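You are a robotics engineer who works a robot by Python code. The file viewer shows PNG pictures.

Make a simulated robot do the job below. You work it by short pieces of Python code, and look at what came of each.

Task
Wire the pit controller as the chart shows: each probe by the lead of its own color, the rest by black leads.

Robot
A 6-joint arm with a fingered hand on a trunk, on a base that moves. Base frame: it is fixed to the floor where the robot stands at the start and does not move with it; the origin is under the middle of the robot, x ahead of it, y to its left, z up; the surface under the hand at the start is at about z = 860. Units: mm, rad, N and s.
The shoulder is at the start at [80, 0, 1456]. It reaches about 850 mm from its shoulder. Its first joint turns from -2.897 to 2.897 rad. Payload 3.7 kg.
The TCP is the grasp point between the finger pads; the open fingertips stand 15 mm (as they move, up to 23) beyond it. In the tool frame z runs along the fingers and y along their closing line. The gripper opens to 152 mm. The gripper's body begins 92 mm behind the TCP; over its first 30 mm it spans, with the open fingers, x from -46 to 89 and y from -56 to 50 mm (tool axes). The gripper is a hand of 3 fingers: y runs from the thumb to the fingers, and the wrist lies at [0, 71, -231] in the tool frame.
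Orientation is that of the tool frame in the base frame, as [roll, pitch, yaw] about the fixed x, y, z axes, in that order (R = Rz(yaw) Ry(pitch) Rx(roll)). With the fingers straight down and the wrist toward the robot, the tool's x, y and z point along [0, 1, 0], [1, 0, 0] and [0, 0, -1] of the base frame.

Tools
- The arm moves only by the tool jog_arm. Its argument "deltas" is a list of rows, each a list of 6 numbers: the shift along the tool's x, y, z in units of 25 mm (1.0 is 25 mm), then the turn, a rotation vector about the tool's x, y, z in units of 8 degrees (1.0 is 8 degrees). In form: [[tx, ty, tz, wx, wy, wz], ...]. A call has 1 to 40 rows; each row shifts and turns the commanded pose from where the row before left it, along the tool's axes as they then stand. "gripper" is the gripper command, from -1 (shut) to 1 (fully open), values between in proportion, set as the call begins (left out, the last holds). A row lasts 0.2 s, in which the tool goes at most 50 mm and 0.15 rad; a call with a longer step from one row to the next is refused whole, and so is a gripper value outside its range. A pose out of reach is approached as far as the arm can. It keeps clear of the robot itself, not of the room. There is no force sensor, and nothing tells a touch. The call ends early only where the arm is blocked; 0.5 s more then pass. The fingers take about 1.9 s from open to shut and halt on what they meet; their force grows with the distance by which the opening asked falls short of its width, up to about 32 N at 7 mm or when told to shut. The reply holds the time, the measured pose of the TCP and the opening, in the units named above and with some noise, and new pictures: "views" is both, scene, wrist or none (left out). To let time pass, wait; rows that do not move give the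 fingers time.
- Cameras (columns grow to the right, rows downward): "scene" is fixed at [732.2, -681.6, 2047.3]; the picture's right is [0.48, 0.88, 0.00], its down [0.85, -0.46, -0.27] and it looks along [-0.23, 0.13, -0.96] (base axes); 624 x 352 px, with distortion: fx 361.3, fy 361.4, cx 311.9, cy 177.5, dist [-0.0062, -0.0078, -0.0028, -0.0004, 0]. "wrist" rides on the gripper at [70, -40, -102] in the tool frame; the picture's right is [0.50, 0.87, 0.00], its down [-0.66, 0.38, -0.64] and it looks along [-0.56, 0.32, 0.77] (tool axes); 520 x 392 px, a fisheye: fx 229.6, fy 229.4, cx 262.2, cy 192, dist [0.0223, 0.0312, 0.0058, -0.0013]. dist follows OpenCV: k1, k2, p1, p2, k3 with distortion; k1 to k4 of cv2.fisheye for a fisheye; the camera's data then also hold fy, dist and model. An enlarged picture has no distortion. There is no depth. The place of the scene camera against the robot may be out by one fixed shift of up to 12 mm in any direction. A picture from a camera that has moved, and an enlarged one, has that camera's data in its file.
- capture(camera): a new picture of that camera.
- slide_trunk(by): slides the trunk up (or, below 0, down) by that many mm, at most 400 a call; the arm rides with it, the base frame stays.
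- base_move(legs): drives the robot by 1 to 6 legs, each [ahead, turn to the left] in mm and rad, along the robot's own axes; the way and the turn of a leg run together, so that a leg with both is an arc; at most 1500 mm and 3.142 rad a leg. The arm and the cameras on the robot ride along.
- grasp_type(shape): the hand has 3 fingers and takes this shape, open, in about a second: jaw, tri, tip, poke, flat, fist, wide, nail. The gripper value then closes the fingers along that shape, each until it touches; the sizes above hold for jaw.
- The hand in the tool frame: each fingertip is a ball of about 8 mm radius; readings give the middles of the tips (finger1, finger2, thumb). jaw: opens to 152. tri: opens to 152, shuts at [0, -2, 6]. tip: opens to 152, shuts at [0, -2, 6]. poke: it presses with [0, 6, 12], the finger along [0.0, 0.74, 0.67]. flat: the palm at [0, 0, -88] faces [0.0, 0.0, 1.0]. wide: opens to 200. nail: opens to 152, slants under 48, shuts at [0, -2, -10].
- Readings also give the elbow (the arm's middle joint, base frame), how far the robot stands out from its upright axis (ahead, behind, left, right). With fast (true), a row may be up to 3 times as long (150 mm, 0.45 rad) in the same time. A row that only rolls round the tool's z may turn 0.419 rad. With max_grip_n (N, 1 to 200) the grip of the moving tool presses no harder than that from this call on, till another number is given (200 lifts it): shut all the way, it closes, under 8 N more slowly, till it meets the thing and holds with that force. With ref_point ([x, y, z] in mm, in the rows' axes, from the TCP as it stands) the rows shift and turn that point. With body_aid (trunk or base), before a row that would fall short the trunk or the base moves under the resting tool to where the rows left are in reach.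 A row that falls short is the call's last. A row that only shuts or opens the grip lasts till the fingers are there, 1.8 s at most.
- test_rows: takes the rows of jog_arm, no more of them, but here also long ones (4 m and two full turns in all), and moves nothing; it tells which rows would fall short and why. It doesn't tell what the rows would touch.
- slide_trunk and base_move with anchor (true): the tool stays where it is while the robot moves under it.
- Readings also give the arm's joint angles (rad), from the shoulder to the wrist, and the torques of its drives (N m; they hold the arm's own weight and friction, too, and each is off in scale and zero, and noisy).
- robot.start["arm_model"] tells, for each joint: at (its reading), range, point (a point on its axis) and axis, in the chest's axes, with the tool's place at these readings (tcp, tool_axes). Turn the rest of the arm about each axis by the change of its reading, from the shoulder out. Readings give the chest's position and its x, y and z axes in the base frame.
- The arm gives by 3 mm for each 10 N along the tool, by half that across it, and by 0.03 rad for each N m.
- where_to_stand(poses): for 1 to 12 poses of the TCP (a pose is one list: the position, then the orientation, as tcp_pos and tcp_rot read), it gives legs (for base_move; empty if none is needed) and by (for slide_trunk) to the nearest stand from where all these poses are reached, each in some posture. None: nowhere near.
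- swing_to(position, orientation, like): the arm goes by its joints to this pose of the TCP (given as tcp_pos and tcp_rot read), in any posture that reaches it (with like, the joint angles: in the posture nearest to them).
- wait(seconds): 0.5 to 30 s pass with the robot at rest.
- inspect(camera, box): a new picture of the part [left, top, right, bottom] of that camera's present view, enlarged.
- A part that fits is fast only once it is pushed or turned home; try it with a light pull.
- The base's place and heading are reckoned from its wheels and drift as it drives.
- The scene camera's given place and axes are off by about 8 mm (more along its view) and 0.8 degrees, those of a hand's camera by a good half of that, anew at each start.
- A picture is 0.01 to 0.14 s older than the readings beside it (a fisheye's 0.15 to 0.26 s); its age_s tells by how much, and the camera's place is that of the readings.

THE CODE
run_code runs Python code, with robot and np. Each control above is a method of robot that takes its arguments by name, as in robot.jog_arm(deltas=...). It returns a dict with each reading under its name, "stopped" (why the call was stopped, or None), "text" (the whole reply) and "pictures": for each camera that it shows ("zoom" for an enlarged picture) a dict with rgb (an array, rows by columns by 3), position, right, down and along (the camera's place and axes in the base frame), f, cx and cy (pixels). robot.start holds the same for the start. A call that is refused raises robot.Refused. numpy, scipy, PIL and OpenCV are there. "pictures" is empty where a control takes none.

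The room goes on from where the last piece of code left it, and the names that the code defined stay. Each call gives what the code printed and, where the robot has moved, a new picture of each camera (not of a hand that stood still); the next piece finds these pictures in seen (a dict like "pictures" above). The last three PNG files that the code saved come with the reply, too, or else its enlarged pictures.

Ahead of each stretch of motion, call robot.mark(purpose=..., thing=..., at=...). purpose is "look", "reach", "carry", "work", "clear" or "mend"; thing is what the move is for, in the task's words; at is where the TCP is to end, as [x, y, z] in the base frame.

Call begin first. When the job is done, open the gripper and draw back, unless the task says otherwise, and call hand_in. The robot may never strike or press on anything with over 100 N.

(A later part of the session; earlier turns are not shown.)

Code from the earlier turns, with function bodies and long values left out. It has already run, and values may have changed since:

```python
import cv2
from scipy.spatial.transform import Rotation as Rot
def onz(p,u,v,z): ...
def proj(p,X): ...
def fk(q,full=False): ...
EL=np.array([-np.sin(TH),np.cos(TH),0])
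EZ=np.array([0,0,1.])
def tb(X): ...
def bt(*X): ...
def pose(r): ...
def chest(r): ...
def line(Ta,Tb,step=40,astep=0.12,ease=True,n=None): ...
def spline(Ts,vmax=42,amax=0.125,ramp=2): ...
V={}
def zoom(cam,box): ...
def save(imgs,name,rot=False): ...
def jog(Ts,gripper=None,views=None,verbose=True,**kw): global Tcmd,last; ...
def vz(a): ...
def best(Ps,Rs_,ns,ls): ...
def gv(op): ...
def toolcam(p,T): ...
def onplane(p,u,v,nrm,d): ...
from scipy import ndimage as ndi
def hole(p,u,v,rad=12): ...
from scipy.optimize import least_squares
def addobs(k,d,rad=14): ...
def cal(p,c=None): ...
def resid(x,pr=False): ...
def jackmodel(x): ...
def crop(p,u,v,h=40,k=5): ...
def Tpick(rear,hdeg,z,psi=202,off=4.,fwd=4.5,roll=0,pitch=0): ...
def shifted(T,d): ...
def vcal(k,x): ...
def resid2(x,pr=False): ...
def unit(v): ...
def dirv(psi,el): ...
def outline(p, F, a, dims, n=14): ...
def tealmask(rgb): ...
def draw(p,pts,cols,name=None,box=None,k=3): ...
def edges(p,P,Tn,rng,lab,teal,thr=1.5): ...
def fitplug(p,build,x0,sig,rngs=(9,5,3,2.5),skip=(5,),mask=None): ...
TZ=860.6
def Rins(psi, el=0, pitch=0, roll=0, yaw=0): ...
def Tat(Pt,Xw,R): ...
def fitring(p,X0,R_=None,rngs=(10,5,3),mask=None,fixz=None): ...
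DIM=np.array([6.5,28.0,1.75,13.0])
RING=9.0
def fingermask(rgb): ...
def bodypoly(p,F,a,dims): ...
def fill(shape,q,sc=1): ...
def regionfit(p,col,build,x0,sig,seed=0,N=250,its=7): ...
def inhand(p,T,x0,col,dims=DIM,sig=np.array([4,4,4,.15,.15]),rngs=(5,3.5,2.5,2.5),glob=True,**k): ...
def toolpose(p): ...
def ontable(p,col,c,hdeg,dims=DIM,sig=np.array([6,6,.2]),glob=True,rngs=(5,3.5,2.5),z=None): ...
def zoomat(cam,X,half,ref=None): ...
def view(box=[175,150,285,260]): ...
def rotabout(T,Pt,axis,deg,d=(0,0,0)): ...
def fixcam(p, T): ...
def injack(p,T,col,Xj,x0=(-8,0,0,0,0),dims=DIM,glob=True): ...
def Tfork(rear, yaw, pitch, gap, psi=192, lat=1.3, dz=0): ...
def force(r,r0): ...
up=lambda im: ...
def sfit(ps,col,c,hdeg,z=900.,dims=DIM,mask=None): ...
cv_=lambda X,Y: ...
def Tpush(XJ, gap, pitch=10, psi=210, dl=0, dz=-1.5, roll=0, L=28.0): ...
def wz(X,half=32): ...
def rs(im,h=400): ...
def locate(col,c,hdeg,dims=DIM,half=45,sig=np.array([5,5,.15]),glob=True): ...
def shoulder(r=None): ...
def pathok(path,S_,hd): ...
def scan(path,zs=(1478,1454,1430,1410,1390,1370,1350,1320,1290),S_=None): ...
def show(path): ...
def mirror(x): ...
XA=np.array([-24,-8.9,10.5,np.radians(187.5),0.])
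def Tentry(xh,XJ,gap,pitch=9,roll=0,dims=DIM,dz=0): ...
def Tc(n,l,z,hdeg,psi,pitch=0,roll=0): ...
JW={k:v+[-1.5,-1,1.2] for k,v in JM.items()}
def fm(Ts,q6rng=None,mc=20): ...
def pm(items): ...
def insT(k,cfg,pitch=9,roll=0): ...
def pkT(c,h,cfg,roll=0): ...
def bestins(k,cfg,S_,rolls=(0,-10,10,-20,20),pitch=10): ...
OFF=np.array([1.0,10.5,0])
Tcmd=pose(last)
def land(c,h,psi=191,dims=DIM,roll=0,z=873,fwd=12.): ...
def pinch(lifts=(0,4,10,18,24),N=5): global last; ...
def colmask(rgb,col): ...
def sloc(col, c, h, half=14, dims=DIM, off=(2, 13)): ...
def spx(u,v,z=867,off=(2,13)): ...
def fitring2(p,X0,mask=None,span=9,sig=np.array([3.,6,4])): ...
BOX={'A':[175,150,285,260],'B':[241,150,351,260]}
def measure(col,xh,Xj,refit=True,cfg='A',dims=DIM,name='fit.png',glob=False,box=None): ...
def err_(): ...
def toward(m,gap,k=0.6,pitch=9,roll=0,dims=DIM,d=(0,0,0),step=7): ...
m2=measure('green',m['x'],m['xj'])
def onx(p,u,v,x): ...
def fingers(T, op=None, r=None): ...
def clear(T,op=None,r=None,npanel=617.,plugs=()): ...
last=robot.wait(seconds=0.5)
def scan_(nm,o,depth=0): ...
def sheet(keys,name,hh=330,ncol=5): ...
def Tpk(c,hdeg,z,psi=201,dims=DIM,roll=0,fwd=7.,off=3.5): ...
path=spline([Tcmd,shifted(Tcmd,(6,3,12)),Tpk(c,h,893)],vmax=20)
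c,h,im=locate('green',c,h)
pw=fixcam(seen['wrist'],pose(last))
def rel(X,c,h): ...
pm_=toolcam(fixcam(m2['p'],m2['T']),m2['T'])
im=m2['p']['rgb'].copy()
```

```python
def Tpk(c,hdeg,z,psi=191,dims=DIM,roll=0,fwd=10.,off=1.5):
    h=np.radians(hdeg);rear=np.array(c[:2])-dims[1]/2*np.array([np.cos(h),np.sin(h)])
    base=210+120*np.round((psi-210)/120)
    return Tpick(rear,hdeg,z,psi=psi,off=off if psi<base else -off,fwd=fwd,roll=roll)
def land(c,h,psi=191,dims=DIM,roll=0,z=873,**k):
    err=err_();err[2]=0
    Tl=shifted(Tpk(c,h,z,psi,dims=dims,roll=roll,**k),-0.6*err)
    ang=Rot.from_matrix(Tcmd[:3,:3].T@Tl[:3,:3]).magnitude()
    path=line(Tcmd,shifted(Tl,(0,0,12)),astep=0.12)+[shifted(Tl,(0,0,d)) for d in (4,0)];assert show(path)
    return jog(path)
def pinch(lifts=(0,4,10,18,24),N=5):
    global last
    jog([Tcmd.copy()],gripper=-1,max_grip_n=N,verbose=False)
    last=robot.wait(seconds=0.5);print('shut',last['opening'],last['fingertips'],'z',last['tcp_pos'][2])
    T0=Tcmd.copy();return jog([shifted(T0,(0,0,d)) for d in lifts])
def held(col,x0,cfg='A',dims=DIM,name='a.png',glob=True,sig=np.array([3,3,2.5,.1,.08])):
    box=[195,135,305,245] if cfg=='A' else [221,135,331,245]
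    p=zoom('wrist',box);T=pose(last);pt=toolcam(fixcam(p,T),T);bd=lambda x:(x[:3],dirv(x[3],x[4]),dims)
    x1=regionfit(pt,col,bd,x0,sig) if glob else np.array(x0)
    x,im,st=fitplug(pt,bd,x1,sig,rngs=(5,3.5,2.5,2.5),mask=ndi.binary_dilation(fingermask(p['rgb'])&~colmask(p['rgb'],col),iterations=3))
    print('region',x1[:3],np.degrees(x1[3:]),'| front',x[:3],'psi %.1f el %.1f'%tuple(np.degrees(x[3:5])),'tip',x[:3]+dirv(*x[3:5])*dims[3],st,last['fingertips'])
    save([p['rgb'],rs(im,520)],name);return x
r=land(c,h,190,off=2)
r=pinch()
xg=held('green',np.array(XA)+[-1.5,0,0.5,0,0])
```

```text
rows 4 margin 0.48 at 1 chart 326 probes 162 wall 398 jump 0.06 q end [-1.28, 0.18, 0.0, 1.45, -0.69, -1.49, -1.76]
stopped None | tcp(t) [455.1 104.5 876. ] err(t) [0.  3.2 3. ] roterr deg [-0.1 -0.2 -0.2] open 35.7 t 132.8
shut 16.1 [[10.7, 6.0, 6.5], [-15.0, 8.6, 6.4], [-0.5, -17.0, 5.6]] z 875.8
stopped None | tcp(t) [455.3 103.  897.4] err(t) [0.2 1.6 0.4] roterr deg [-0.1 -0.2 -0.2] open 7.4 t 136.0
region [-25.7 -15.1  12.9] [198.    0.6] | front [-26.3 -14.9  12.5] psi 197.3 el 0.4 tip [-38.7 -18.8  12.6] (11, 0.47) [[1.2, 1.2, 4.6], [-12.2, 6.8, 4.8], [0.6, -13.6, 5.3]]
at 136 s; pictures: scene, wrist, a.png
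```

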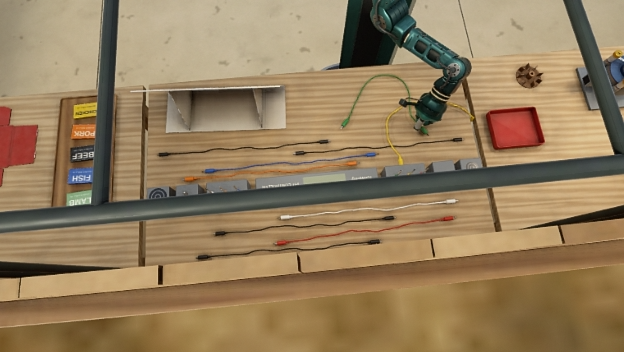

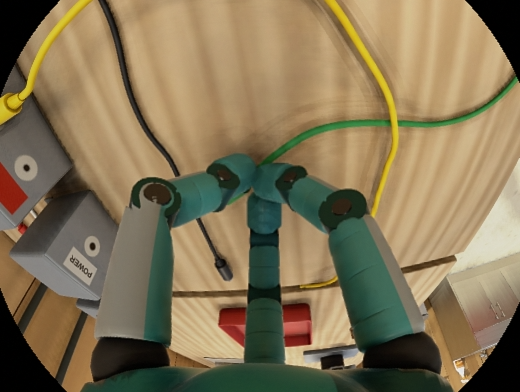

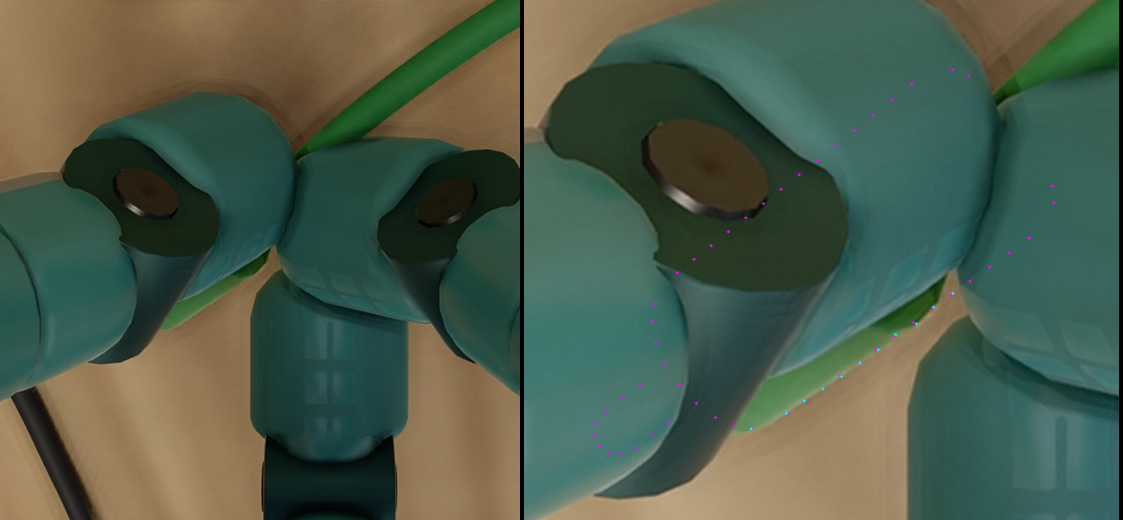

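```python
z6=zoom('scene',[395,110,448,140]);z5=zoom('wrist',[205,130,335,260]);save([z5['rgb'],rs(z6['rgb'],520)],'a.png')
print(tb(onz(z6,300,250,867)))
```

```text
[484.7  87.3 867. ]
at 136 s; pictures: a.png
```

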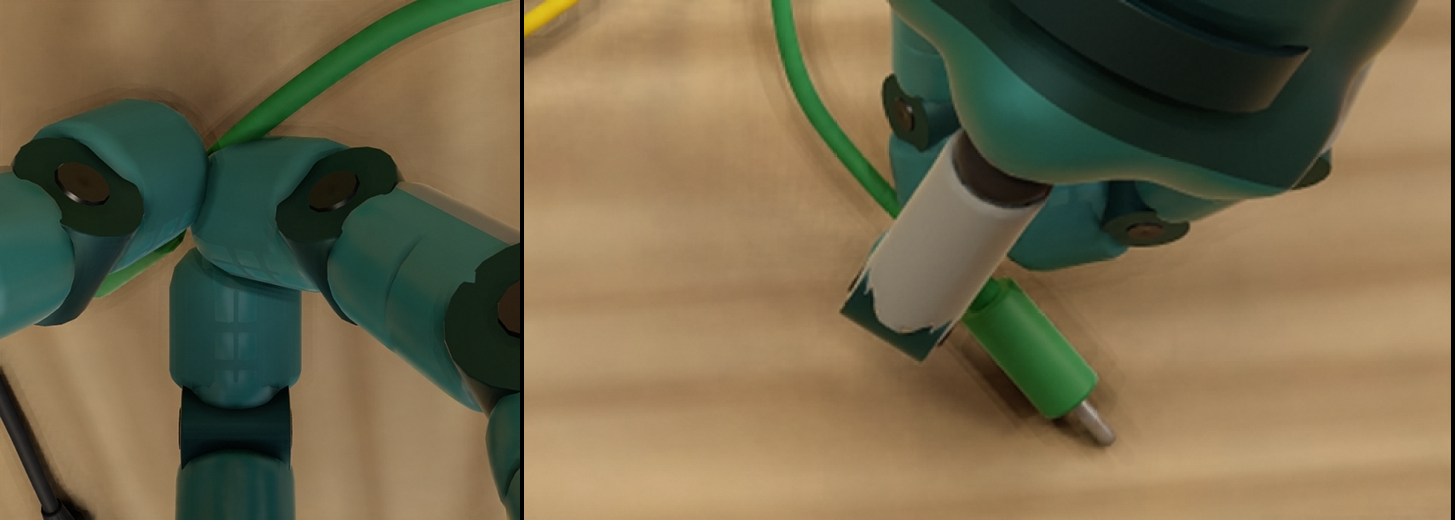

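```python
robot.mark(purpose='mend',thing='green lead, left plug',at=[float(v) for v in Tpk(c,h,873)[:3,3]])
T0=Tcmd.copy();r=jog([shifted(T0,(0,0,-5)),shifted(T0,(0,0,-9))],gripper=gv(36))
c,h,im=locate('green',c,h);pw=robot.capture(camera='wrist')['pictures']['wrist'];z5=zoom('wrist',[200,80,380,260]);save([im,rs(z5['rgb'])],'a.png')
```

```text
stopped None | tcp(t) [455.8 103.8 889.2] err(t) [0.7 2.5 1.2] roterr deg [-0.1 -0.2 -0.2] open 34.0 t 137.0
green centre [479.5 112.2] heading 35.0 (17, 0.26) (region [480.1 112. ] 36.7 )
at 137 s; pictures: scene, wrist, a.png
```

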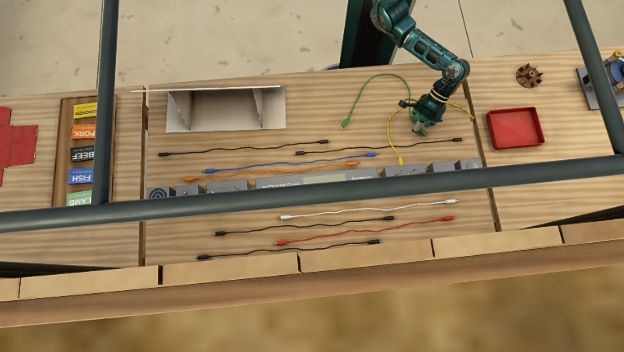

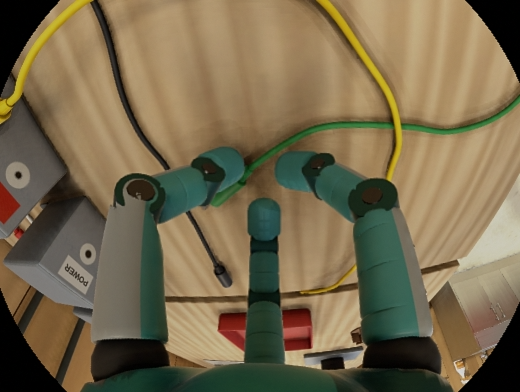

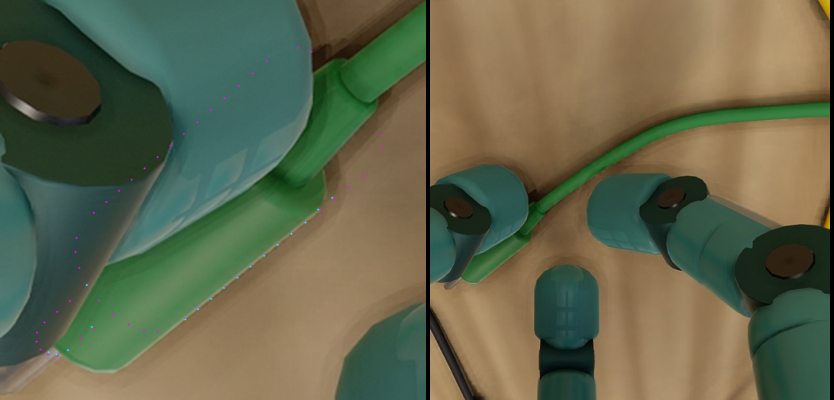

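```python
print(last['fingertips'])
c1_,h1_,im1=sloc('green',c+[6,5],36)
c,h,im=locate('green',c+[7,5],36,half=50,glob=False);save([im,rs(im1)],'a.png')
z5c=fixcam(z5,pose(last))
def cablepts(p,col,c,h,smax=50):
    M=colmask(p['rgb'],col)&~ndi.binary_dilation(fingermask(p['rgb'])&~colmask(p['rgb'],col),iterations=2);v,u=np.nonzero(M);out=[]
    a=np.radians(h);ax=np.array([np.cos(a),np.sin(a)]);lt=np.array([-ax[1],ax[0]])
    for s_ in np.arange(12,smax+1,6.):
        z=TZ+max(2,6.5-0.12*s_);X=tb(onz(p,u,v,z))[:,:2]-(np.array(c)-14*ax);k=(np.abs(X@ax+s_)<1)&(np.abs(X@lt)<0.8*s_+3)
        if k.sum()>5: out.append((-s_,round(float(np.median((X@lt)[k])),1)))
    return out
print(cablepts(z5c,'green',c,h))
for psi,off in((191,1),(188,2)):
    P_,R_=fingers(Tpk(c,h,873,psi,off=off,fwd=11),36);print(psi,off,[rel(P_[i],c,h).tolist() for i in(0,24,48)],P_[[0,24,48],:2])
```

```text
[[21.5, 11.7, 6.0], [-21.7, 12.9, 5.9], [0.1, -26.6, 6.2]]
green scene centre [490.5 107.9] heading 34.1 (41, 0.25) (region [489.8 107.5] 34.1 )
green centre [485.5 116.4] heading 35.0 (26, 0.25) (region [486.5 117.2] 36.0 )
[(np.float64(-12.0), 0.6), (np.float64(-18.0), 1.2), (np.float64(-24.0), 1.9), (np.float64(-30.0), 2.8), (np.float64(-36.0), 4.0), (np.float64(-42.0), 5.1), (np.float64(-48.0), 6.2)]
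191 1 [[-22.3, 12.5], [22.8, 21.3], [7.8, -22.2]] [[448.6 105.8]
 [480.5 138.9]
 [493.2  94.7]]
188 2 [[-21.7, 15.2], [23.9, 21.6], [6.6, -21.0]] [[447.5 108.4]
 [481.2 139.8]
 [491.5  94.9]]
at 137 s; pictures: a.png
```

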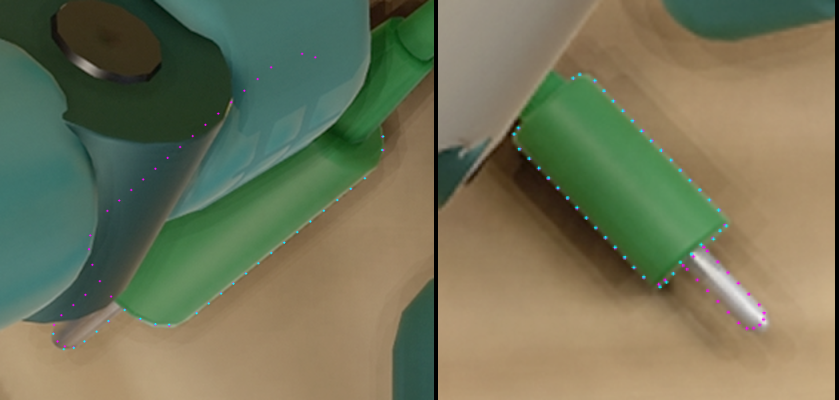

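```python
SOFF=(0,22)
robot.mark(purpose='reach',thing='green lead, left plug',at=[float(v) for v in Tpk(c,h,873)[:3,3]])
r=land(c,h,191,off=1,fwd=11)
print(last['fingertips'])
if last['tcp_pos'][2]<874.8:
    r=pinch();xg=held('green',np.array(XA)+[-1,0,0.5,0,0])
```

```text
rows 3 margin 0.46 at 0 chart 337 probes 148 wall 379 jump 0.03 q end [-1.27, 0.26, 0.0, 1.33, -0.69, -1.51, -1.67]
stopped None | tcp(t) [473.5 112.5 876. ] err(t) [-0.2  0.9  3. ] roterr deg [ 0.  -0.2 -0.2] open 36.2 t 137.9
[[21.5, 13.2, 5.8], [-23.2, 13.2, 6.4], [0.1, -26.6, 6.2]]
at 138 s; pictures: scene, wrist
```

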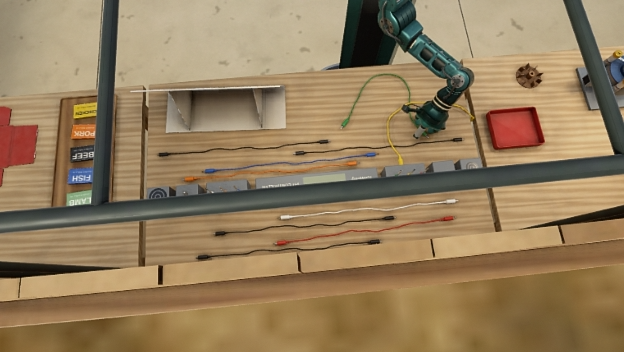

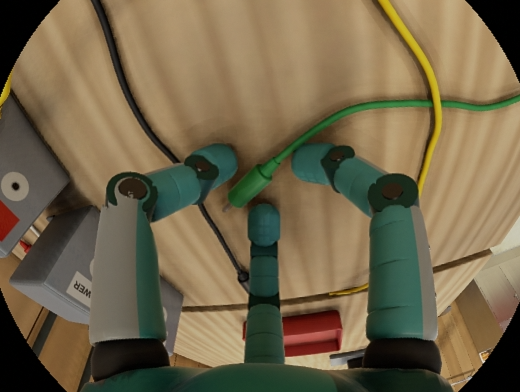

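```python
p=zoom('wrist',[205,135,305,235]);T=pose(last);pc=fixcam(p,T)
bd=lambda x:(bt(x[0],x[1],x[3])+bt(dirv(x[2],0))*14,bt(dirv(x[2],0)),DIM)
x,im,st=fitplug(pc,bd,[c[0],c[1],np.radians(h),867.1],np.array([5,5,.1,8]),rngs=(9,5,3,2.5),skip=(),mask=ndi.binary_dilation(fingermask(p['rgb'])&~colmask(p['rgb'],'green'),iterations=3))
print(x,np.degrees(x[2]),st);save([p['rgb'],rs(im,520)],'a.png')
print(last['joint torques'],last['joint angles'],last['chest position'],last['chest axes'])
q=np.array(last['joint angles']);print('fk',tb((chest(last)@fk(q))[:3,3]))
c_,h_,_=locate('green',c,h,glob=False)
```

```text
[484.2 114.    0.6 867.6] 35.091522371781416 (50, 0.19)
[1.3, 9.15, 1.26, 4.06, -0.27, 0.07, -0.1] [-1.276, 0.267, 0.0, 1.326, -0.696, -1.513, -1.67] [36.8, -58.9, 1455.1] [[0.5465, -0.8375, 0.0007], [0.8375, 0.5465, 0.001], [-0.0012, 0.0, 1.0]]
fk [ 391.   -74.7 2132.6]
green centre [485.5 115.3] heading 35.4 (33, 0.31) (region [485.5 116.4] 35.0 )
at 138 s; pictures: a.png
```

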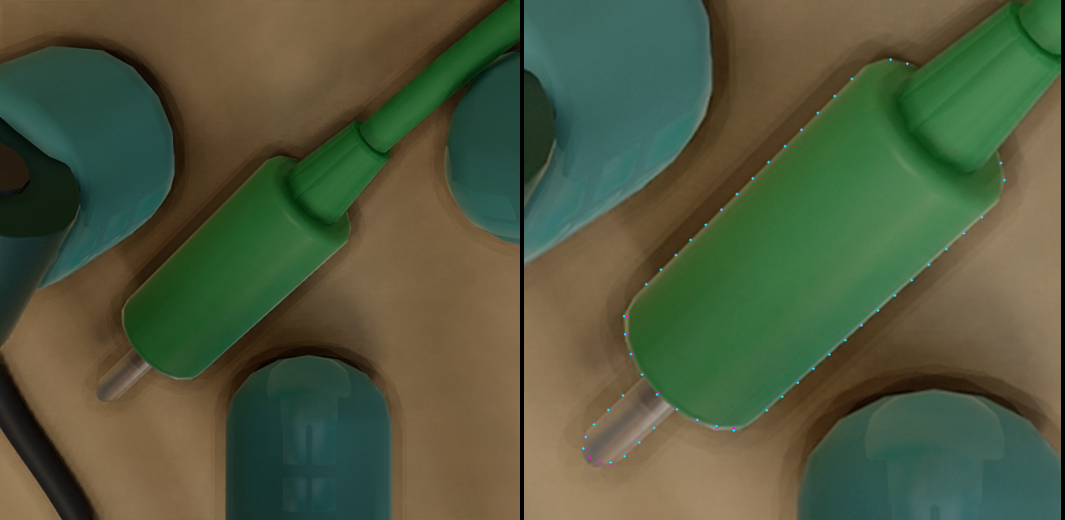

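```python
tq0=list(last['joint torques']);r=jog([shifted(Tcmd,(0,0,-2))]);print(last['fingertips'],last['joint torques'],force(last,tq0))
```

```text
stopped None | tcp(t) [473.6 112.7 875.8] err(t) [-0.1  1.1  4.8] roterr deg [-0.  -0.3 -0. ] open 36.6 t 138.3
[[21.5, 13.2, 5.8], [-23.2, 13.2, 6.4], [0.1, -26.6, 6.2]] [0.01, 8.99, 1.98, 3.03, 0.1, 0.33, 0.04] [ 0.2  0.6 -4.5]
at 138 s; pictures: scene, wrist
```

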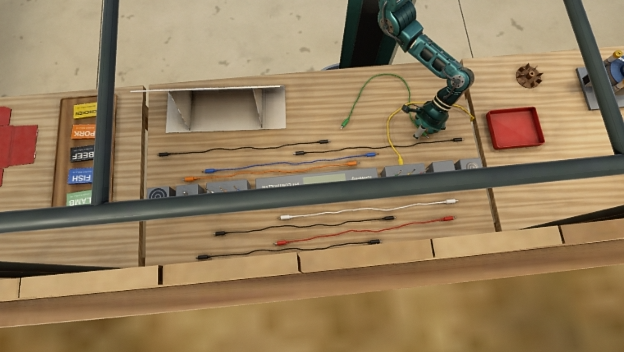

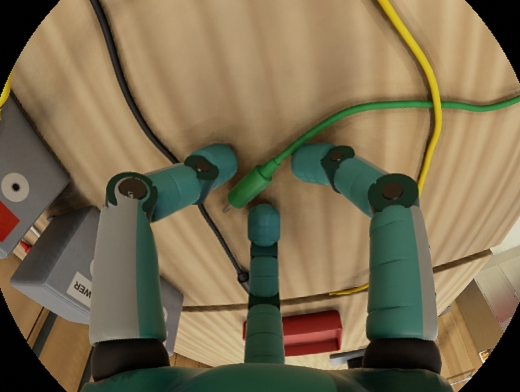

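```python
def pinch(lifts=(0,3,8,16,24),N=5,dz=0.3):
    global last
    e=err_()[2];T0=shifted(Tcmd,(0,0,max(0,e-dz) if e>1.2 else 0))
    jog([T0,T0.copy()],gripper=-1,max_grip_n=N,verbose=False);o=last['opening'];print('after rows',o,last['tcp_pos'][2])
    for i in range(4):
        last=robot.wait(seconds=0.5);print('shut',last['opening'],last['fingertips'],'z',last['tcp_pos'][2])
        if abs(last['opening']-o)<1.0 or last['opening']<14.2: break
        o=last['opening']
    if lifts: return jog([shifted(T0,(0,0,d)) for d in lifts])
pinch(lifts=None)
p=zoom('wrist',[195,135,305,245]);save([p['rgb']],'b.png')
xg=held('green',np.array(XA)+[-1,0,0,0,0])
```

```text
after rows 19.9 876.8
shut 13.5 [[11.4, 6.0, 4.9], [-12.4, 7.1, 4.7], [-0.2, -15.0, 5.6]] z 877.0
region [-26.3  -7.8  11. ] [190.8  -2.8] | front [-25.3  -8.3   9.2] psi 191.2 el -2.6 tip [-38.1 -10.8   8.6] (20, 0.29) [[11.4, 6.0, 4.9], [-12.4, 7.1, 4.7], [-0.2, -15.0, 5.6]]
at 140 s; pictures: scene, wrist, b.png, a.png
```

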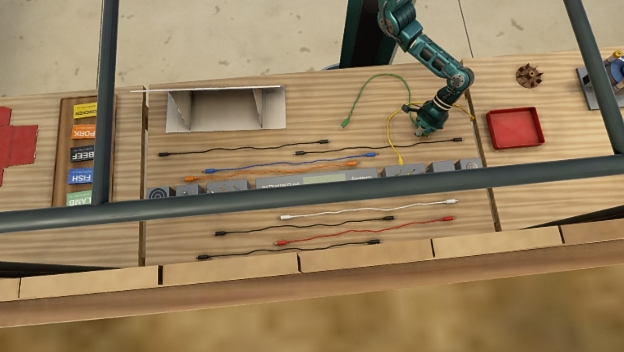

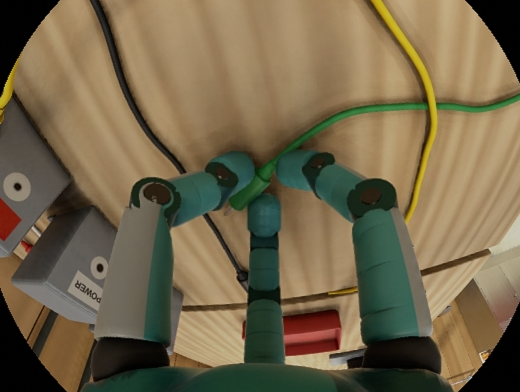

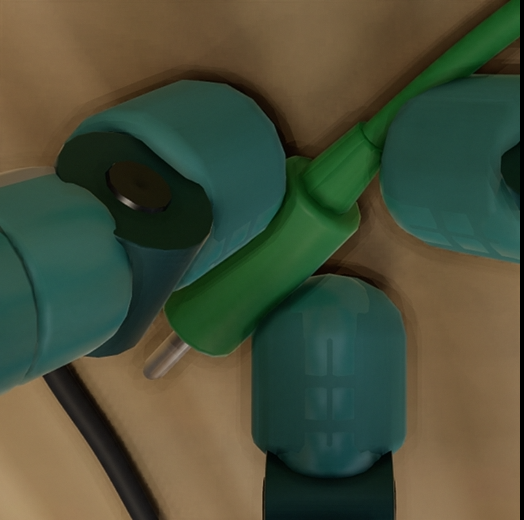

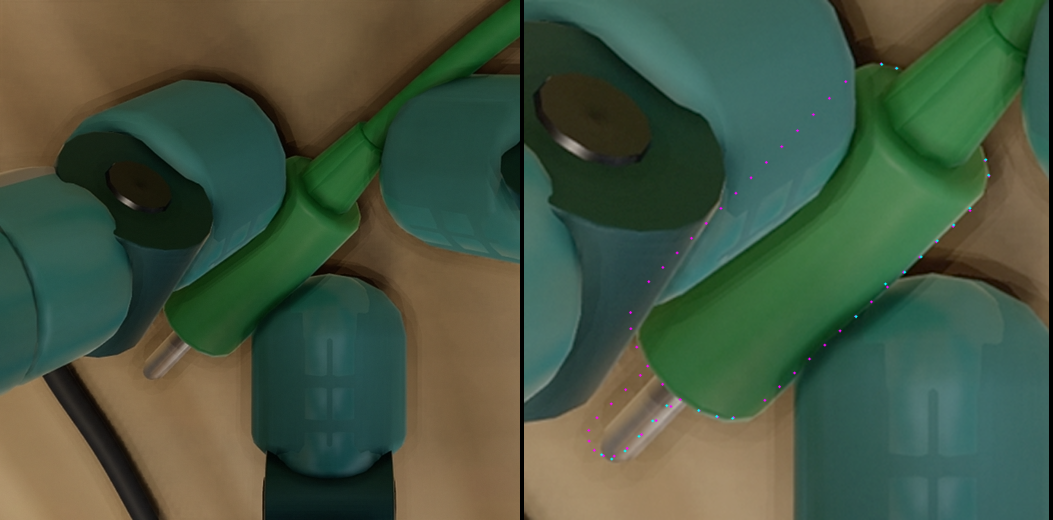

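```python
T0=Tcmd.copy();r=jog([shifted(T0,(0,0,d)) for d in(0,3,8,16,24)])
xg=held('green',xg+[0,0,1,0,0])
```

```text
stopped None | tcp(t) [473.5 113.8 899.7] err(t) [-0.1  2.2  0.2] roterr deg [-0.1 -0.1 -0.1] open 12.3 t 141.2
region [-25.6  -8.5  11.6] [191.6  -4.3] | front [-25.7  -8.9  11.3] psi 190.7 el -0.2 tip [-38.5 -11.3  11.3] (12, 0.35) [[9.5, 6.1, 4.4], [-11.3, 6.2, 5.0], [-0.2, -14.7, 5.6]]
at 141 s; pictures: scene, wrist, a.png
```

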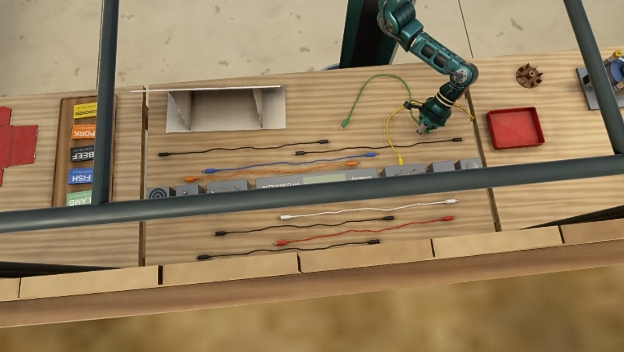

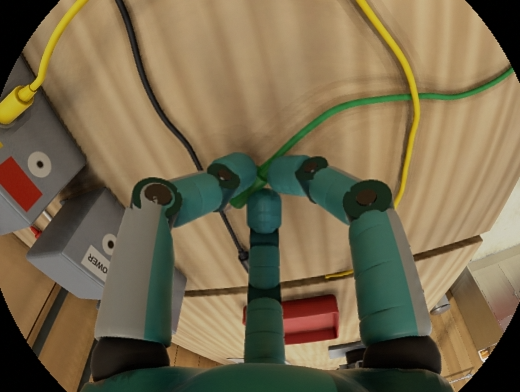

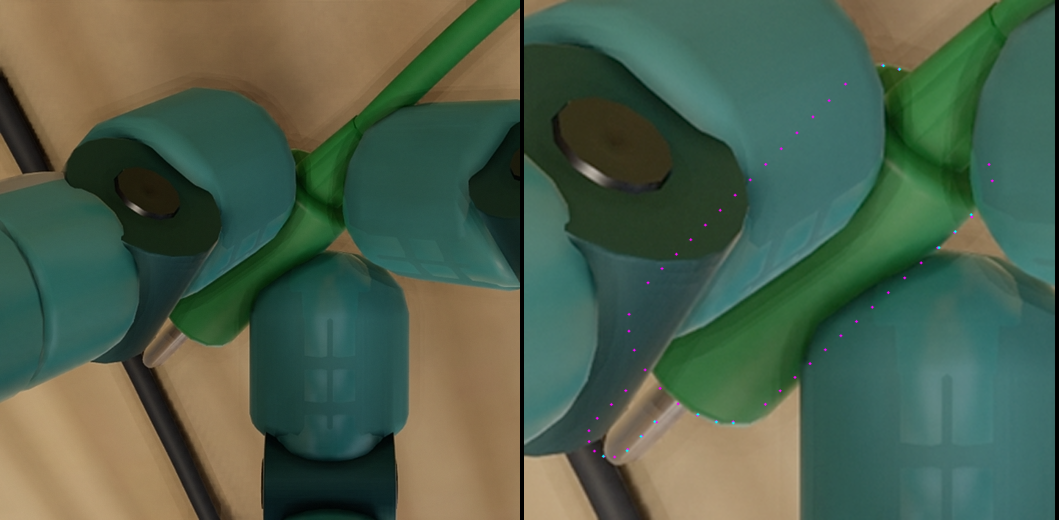

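```python
XJ=np.array([617.3,-27.3,901.8]);RO,PI=15,5
for d in(3,6,8): print(d,clear(Tentry(xg,XJ,-d,PI,RO),r=[11.3,12.9,14.7],npanel=617.3,plugs=[12.7]))
Te=Tentry(xg,XJ,11,PI,RO)
way=[Tcmd,Tc(500,70,940,22,191,2,5),shifted(Tentry(xg,XJ,24,PI,RO),(0,5,45)),shifted(Tentry(xg,XJ,18,PI,RO),(0,0,12)),Te]
path=spline(way,vmax=30);assert show(path);print(min(clear(T,13)[0] for T in path))
robot.mark(purpose='carry',thing='green lead, left plug',at=[float(v) for v in Te[:3,3]])
r=jog(path)
m=measure('green',xg,XJ)
```

```text
3 [ 5.3 33.3 15.6]
6 [ 2.7 33.5 15.7]
8 [ 1.1 33.7 15.8]
rows 10 margin 0.26 at 6 chart 260 probes 56 wall 297 jump 0.09 q end [-0.75, 0.35, 0.0, 1.37, -0.45, -1.59, -1.58]
16.5
stopped None | tcp(t) [565.8 -25.  909.3] err(t) [ 0.1  0.3 -0.3] roterr deg [-0.1  0.1  0. ] open 12.3 t 143.5
front [-26.9  -7.5  12.7] psi 189.4 el -2.4 tip [-39.7  -9.6  12.1] (17, 0.28)
jack [614.9 -30.2 900.6] (33, 0.25) tip-jack [-7.4  5.5 -0.3] plug yaw -0.5 pitch 7.2
at 144 s; pictures: scene, wrist, fit.png
```

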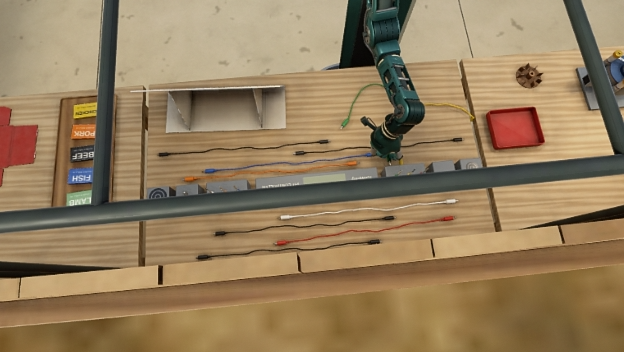

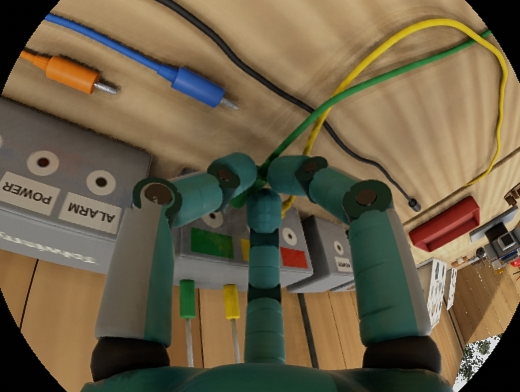

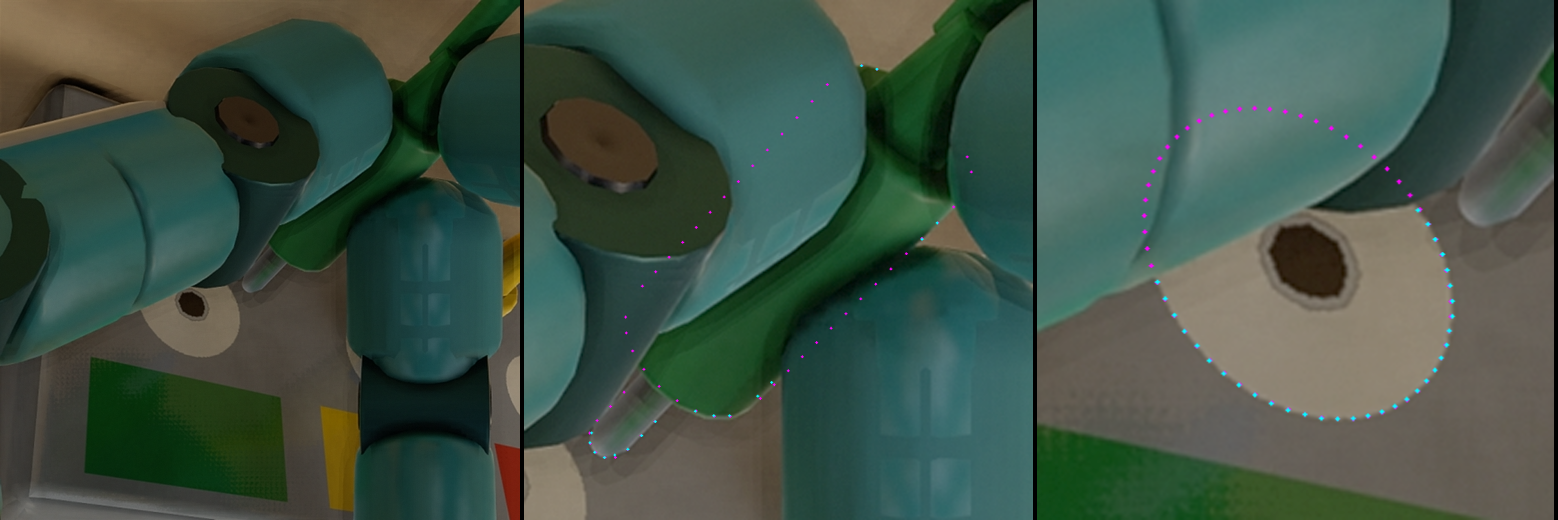

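```python
TH60=np.linspace(0,2*np.pi,60,endpoint=False);U60=np.outer(np.cos(TH60),EL)+np.outer(np.sin(TH60),EZ);T60=np.outer(-np.sin(TH60),EL)+np.outer(np.cos(TH60),EZ)
# calibrate the collar on pictures that show a whole ring
def ringcal(pc,X0):
    xj,_,st=fitring(pc,X0,R_=RING,rngs=(16,9,5,3))
    lab=cv2.cvtColor(pc['rgb'],cv2.COLOR_RGB2LAB).astype(float)*[0.7,.3,.3];lab=ndi.gaussian_filter(lab,(0.9,0.9,0));bad=np.zeros(lab.shape[:2],bool)
    out=[]
    for r0 in(2.1,2.75):
        y=np.array([0,0,0,r0]);bd=lambda y:bt(xj+[y[0],0,0])+y[3]*U60+y[1]*EL*0
        for rng in(4,3,2):
            E,nr,g=edges(pc,bd(y),T60,rng,lab,bad,thr=1.5);so=least_squares(lambda y:((proj(pc,bd(y))-E)*nr).sum(1)[g],y,loss='cauchy',f_scale=0.5);y=so.x
        out.append((round(y[0],2),round(y[3],2),int(g.sum()),round(float(np.median(np.abs(so.fun))),2)))
    return xj,st,out
for k in('A','P'):
    p=wz(JW[k]+OFF,20);pc=fixcam(p,pose(last));xj,im,st=fitring2(pc,JW[k]+OFF);print(k,ringcal(pc,xj))
pc=cal(V['pr']);xj,im,st=fitring2(pc,JW['red']+OFF);print(ringcal(pc,xj));save([p['rgb'],rs(im,520)],'a.png')
```

```text
numpy/_core/fromnumeric.py:3860: RuntimeWarning: Mean of empty slice.
  return _methods._mean(a, axis=axis, dtype=dtype,
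numpy/_core/_methods.py:144: RuntimeWarning: invalid value encountered in scalar divide
  ret = ret.dtype.type(ret / rcount)
A (array([ 619.1, -106.1,  899.4]), (50, 0.79), [(np.float64(0.0), np.float64(2.1), 0, nan), (np.float64(-0.32), np.float64(3.14), 22, 0.53)])
P (array([ 619.9, -142.6,  899.4]), (56, 0.6), [(np.float64(0.0), np.float64(2.1), 0, nan), (np.float64(-0.33), np.float64(3.21), 60, 0.32)])
(array([615. ,  42.2, 901.7]), (60, 0.22), [(np.float64(-0.39), np.float64(2.21), 57, 0.51), (np.float64(-0.02), np.float64(2.64), 47, 0.44)])
at 144 s; pictures: a.png
```

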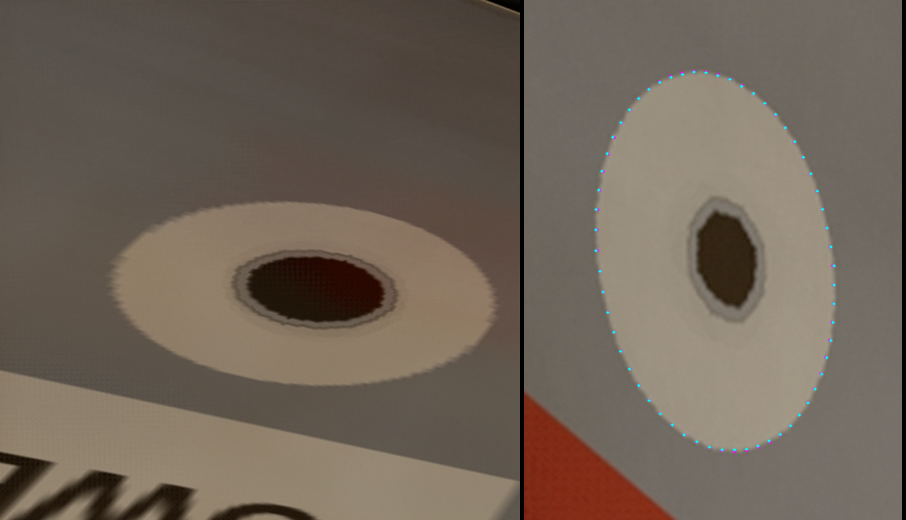

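```python
def fitring3(p,X0,mask=None,rh=2.2,span=9,sig=np.array([3.,6,2.0])):
    x,_,_=fitring2(p,X0,mask,span);rgb=p['rgb'];X0=np.array(X0,float)
    bad=ndi.binary_dilation(ndi.binary_opening(tealmask(rgb),iterations=2),iterations=5)
    if mask is not None: bad=bad|mask
    lab=cv2.cvtColor(rgb,cv2.COLOR_RGB2LAB).astype(float)*[0.7,.3,.3];lab=ndi.gaussian_filter(lab,(0.9,0.9,0))
    bd=lambda y:np.r_[bt(y[:3])+RING*U60,bt(y[:3]+[-0.35,0,0])+y[3]*U60[::2]];Tn=np.r_[T60,T60[::2]];y=np.r_[x,rh]
    for rng in(3.5,2.5,2):
        E,nr,g=edges(p,bd(y),Tn,rng,lab,bad,thr=1.5)
        so=least_squares(lambda y:np.r_[((proj(p,bd(y))-E)*nr).sum(1)[g],0.8*(y[:3]-X0)/sig,(y[3]-rh)/0.1*0.5],y,loss='soft_l1',f_scale=0.4);y=so.x
    return y[:3],draw(p,[proj(p,bd(y)),E[g]],[(255,0,255),(0,255,255)]),(int(g[:60].sum()),int(g[60:].sum()),round(float(np.median(np.abs(so.fun[:-4]))),2))
ZG=11.4
def fitheld(pt,rgb,col,xh,dims,glob=False,zg=None):
    zg=ZG if zg is None else zg
    fm=ndi.binary_dilation(fingermask(rgb)&~colmask(rgb,col),iterations=3)
    # unknowns: front x, y, depth at the pinch, psi, el
    tox=lambda y:np.array([y[0],y[1],y[2]+(dims[1]-8)*np.sin(y[4]),y[3],y[4]])
    bd=lambda y:(tox(y)[:3],dirv(y[3],y[4]),dims);y0=np.array([xh[0],xh[1],zg,xh[3],np.clip(xh[4],-.03,.03)])
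    if glob: y0=regionfit(pt,col,bd,y0,np.array([3,3,0.05,.1,.04]))
    y,im,st=fitplug(pt,bd,y0,np.array([3,3,0.15,.08,.025]),rngs=(6,4,3,2.5),mask=fm)
    return tox(y),im,st,fm
def measure(col,xh,Xj,refit=True,cfg='A',dims=DIM,name='fit.png',glob=False,box=None,ring=True):
    p=zoom('wrist',BOX[cfg] if box is None else box);T=pose(last);pc=fixcam(p,T);pt=toolcam(pc,T);ims=[]
    x,im,st,fm=fitheld(pt,p['rgb'],col,xh,dims,glob);ims.append(im)
    if not refit: x=np.array(xh)
    print('front',x[:3],'psi %.1f el %.1f'%tuple(np.degrees(x[3:5])),'tip',x[:3]+dirv(*x[3:5])*dims[3],st)
    b,rl,pn=bodypoly(pt,x[:3],dirv(*x[3:5]),dims)
    mk_=ndi.binary_dilation((fill(fm.shape,b)|fill(fm.shape,pn))>0,iterations=5)|fm
    xj,imj,st=fitring3(pc,Xj,mask=mk_,rh=3.2 if col=='black' else 2.2);ims.append(imj)
    a=tb(T[:3,:3]@dirv(*x[3:5]));tw=tb(T[:3,:3]@x[:3]+T[:3,3])+a*dims[3]
    print('jack',xj,st,'tip-jack',tw-xj,'plug yaw %.1f pitch %.1f'%(np.degrees(np.arctan2(a[1],a[0])),np.degrees(np.arcsin(a[2]))))
    save([p['rgb']]+[cv2.resize(i,None,fx=520/i.shape[0],fy=520/i.shape[0]) for i in ims],name)
    return dict(p=p,T=T,x=x,xj=xj,rel=tw-xj,a=a,tip=tw)
for i in range(3): m=measure('green',xg,[616,-29,901.6])
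```

```text
front [-25.8  -8.1  11.2] psi 188.4 el -0.5 tip [-38.6  -9.9  11.1] (15, 0.14)
jack [616.5 -29.1 899.6] (33, 30, 0.32) tip-jack [-10.2   3.6   1.5] plug yaw 0.9 pitch 5.6
front [-25.8  -8.   11.2] psi 188.3 el -0.5 tip [-38.7  -9.9  11.1] (15, 0.21)
jack [616.5 -29.1 899.6] (33, 28, 0.27) tip-jack [-10.1   3.6   1.4] plug yaw 1.0 pitch 5.6
front [-25.8  -8.   11.2] psi 188.3 el -0.5 tip [-38.7  -9.9  11.1] (15, 0.19)
jack [616.6 -29.  899.5] (33, 30, 0.3) tip-jack [-10.2   3.5   1.5] plug yaw 1.0 pitch 5.6
at 144 s; pictures: fit.png
```

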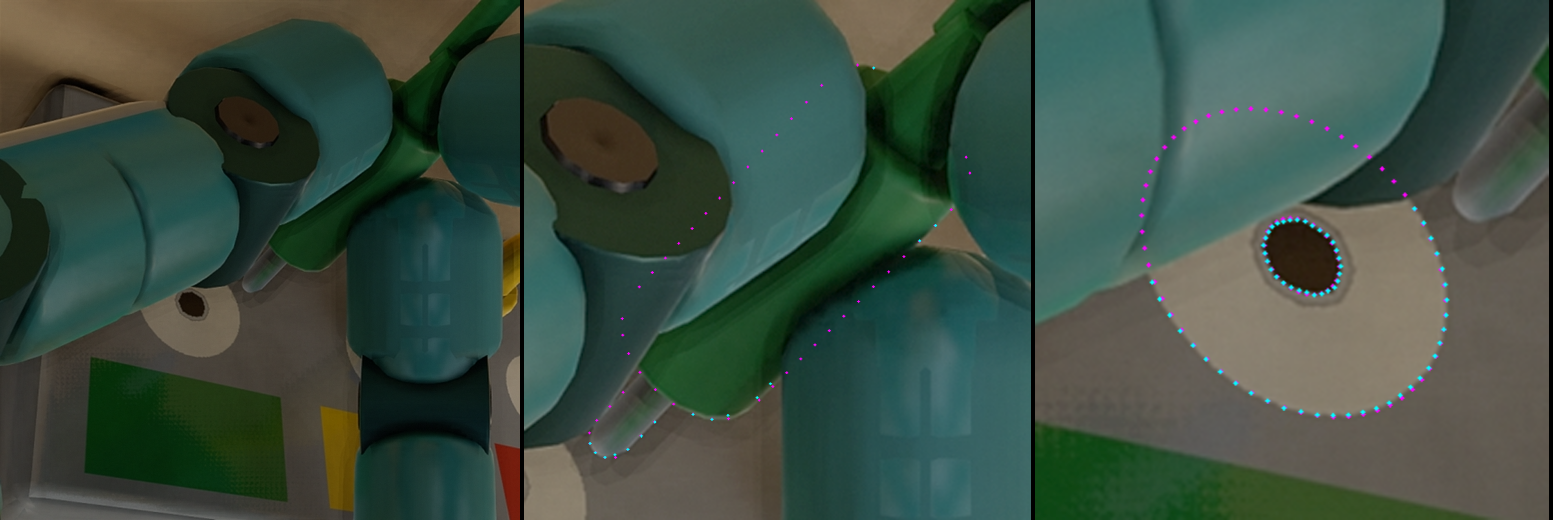

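```python
PI=4
r=toward(m,2.5,pitch=PI,roll=RO)
m2=measure('green',m['x'],m['xj'])
```

```text
stopped None | tcp(t) [573.4 -26.4 910.1] err(t) [-0.3  0.9  1.1] roterr deg [-0.1  0.   0.1] open 12.3 t 144.3
front [-25.8  -8.1  11.2] psi 188.4 el -0.5 tip [-38.7 -10.   11.1] (16, 0.25)
jack [615.5 -29.1 902.9] (36, 29, 0.47) tip-jack [-1.8  0.9 -2.3] plug yaw -1.0 pitch 3.9
at 144 s; pictures: scene, wrist, fit.png
```

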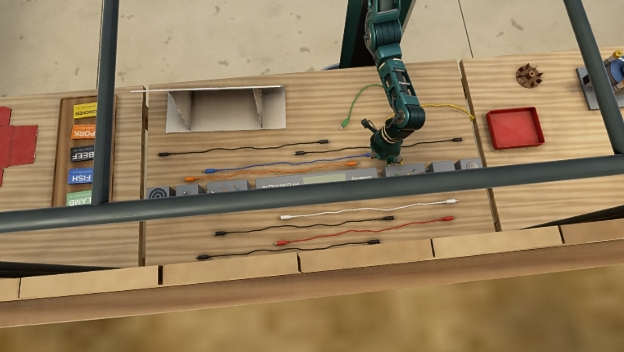

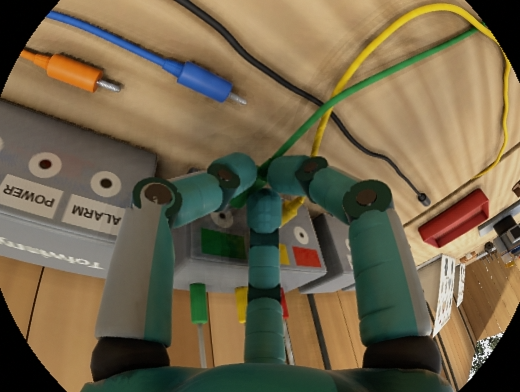

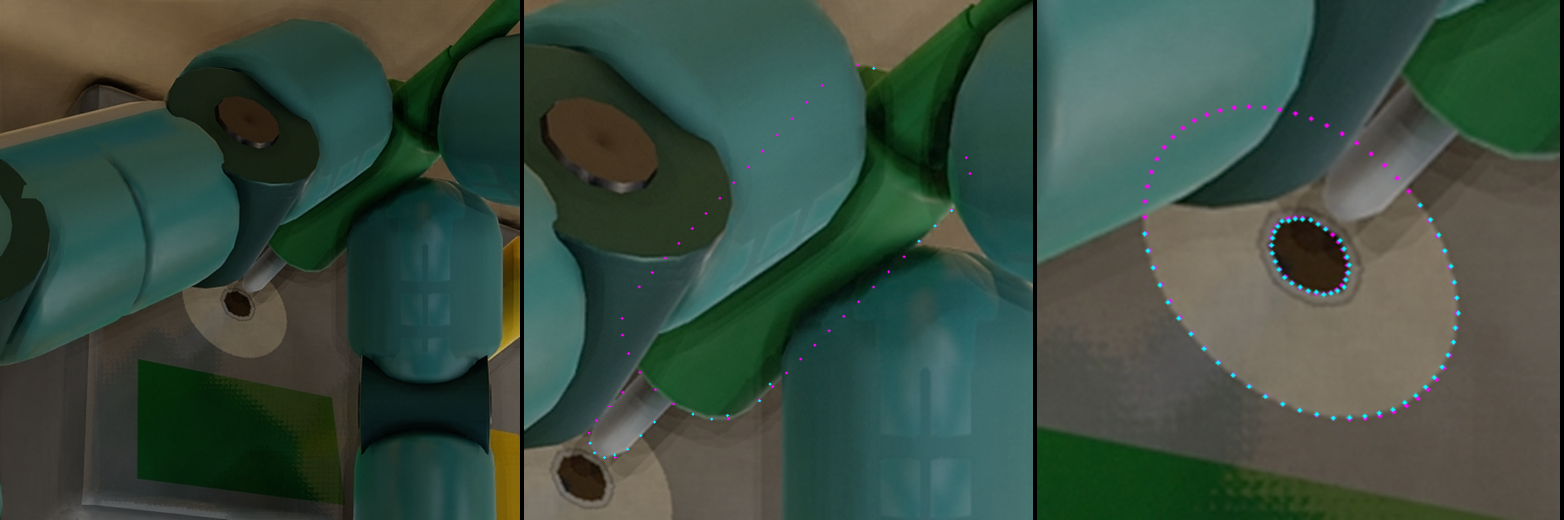

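```python
robot.mark(purpose='work',thing='green plug into the green probe',at=[float(v) for v in shifted(Tcmd,(9,0,0))[:3,3]])
tq0=list(last['joint torques']);Tb=pose(last)
T0=Tcmd.copy();r=jog([shifted(T0,d) for d in((1.5,-0.8,1.0),(3.6,-0.8,1.1),(5.6,-0.8,1.2))])
def peek(col,xh,cfg='A',dims=DIM,name='fit.png'):
    p=zoom('wrist',[195,170,265,240] if cfg=='A' else [261,170,331,240]);p2=zoom('wrist',BOX[cfg]);T=pose(last);pt=toolcam(fixcam(p2,T),T)
    x,im,st,fm=fitheld(pt,p2['rgb'],col,xh,dims);print('front',x[:3],'psi %.1f el %.1f'%tuple(np.degrees(x[3:5])),st,'moved',tb(T[:3,3]-Tb[:3,3]),'F',force(last,tq0),last['fingertips'])
    save([p['rgb'],rs(im,520)],name);return x
xq=peek('green',m2['x'])
```

```text
stopped None | tcp(t) [577.9 -26.7 909.9] err(t) [-1.5  1.4 -0.3] roterr deg [-0.2 -0.1  0.2] open 12.4 t 145.3
front [-25.8  -7.5  11.7] psi 186.9 el 0.8 (17, 0.28) moved [ 4.5 -0.3 -0.2] F [-0.3  0.2  0.1] [[10.3, 5.2, 4.2], [-11.2, 5.5, 5.6], [-0.2, -14.7, 5.6]]
at 145 s; pictures: scene, wrist, fit.png
```

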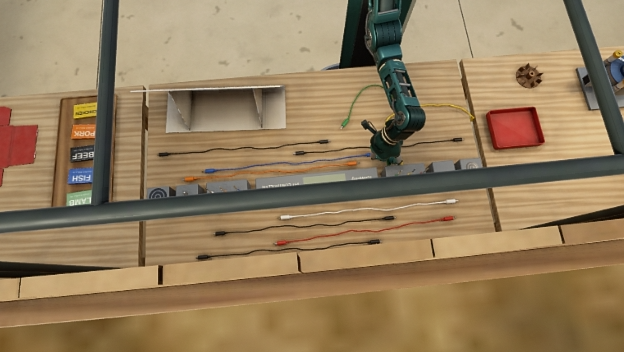

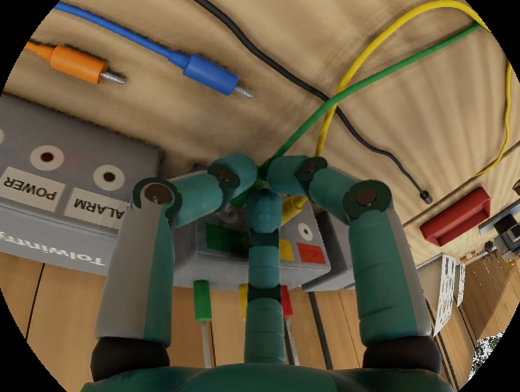

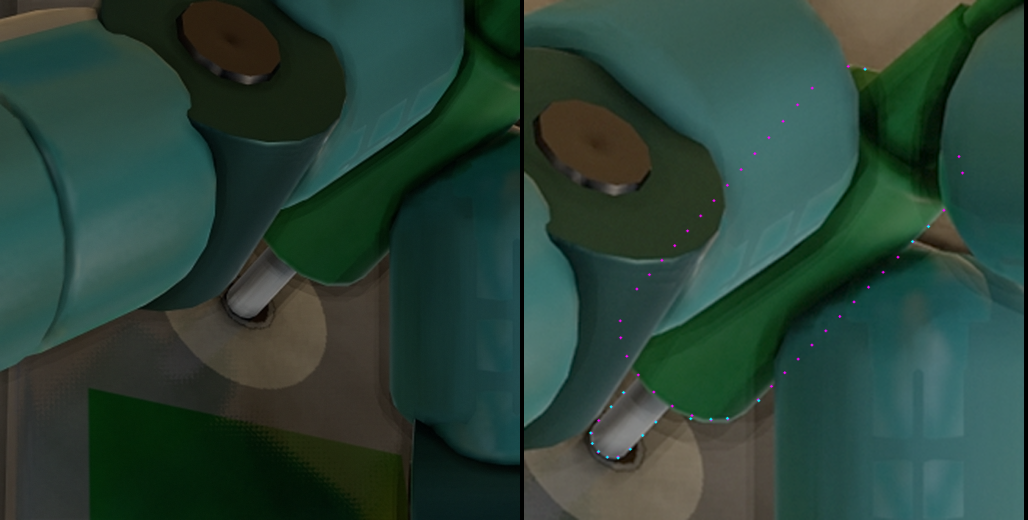

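```python
T0=Tcmd.copy();r=jog([shifted(T0,d) for d in((2,0,0.2),(4,0,0.4))]);xq=peek('green',xq)
```

```text
stopped None | tcp(t) [581.3 -24.9 909.3] err(t) [-2.1  3.2 -1.3] roterr deg [-0.3  0.2  0.4] open 12.3 t 146.0
front [-25.4  -7.6  11.8] psi 187.1 el 1.2 (16, 0.25) moved [ 7.8  1.5 -0.8] F [-1.  -0.4  1.3] [[9.3, 4.7, 4.6], [-9.2, 5.3, 4.6], [-0.2, -14.7, 5.6]]
at 146 s; pictures: scene, wrist, fit.png
```

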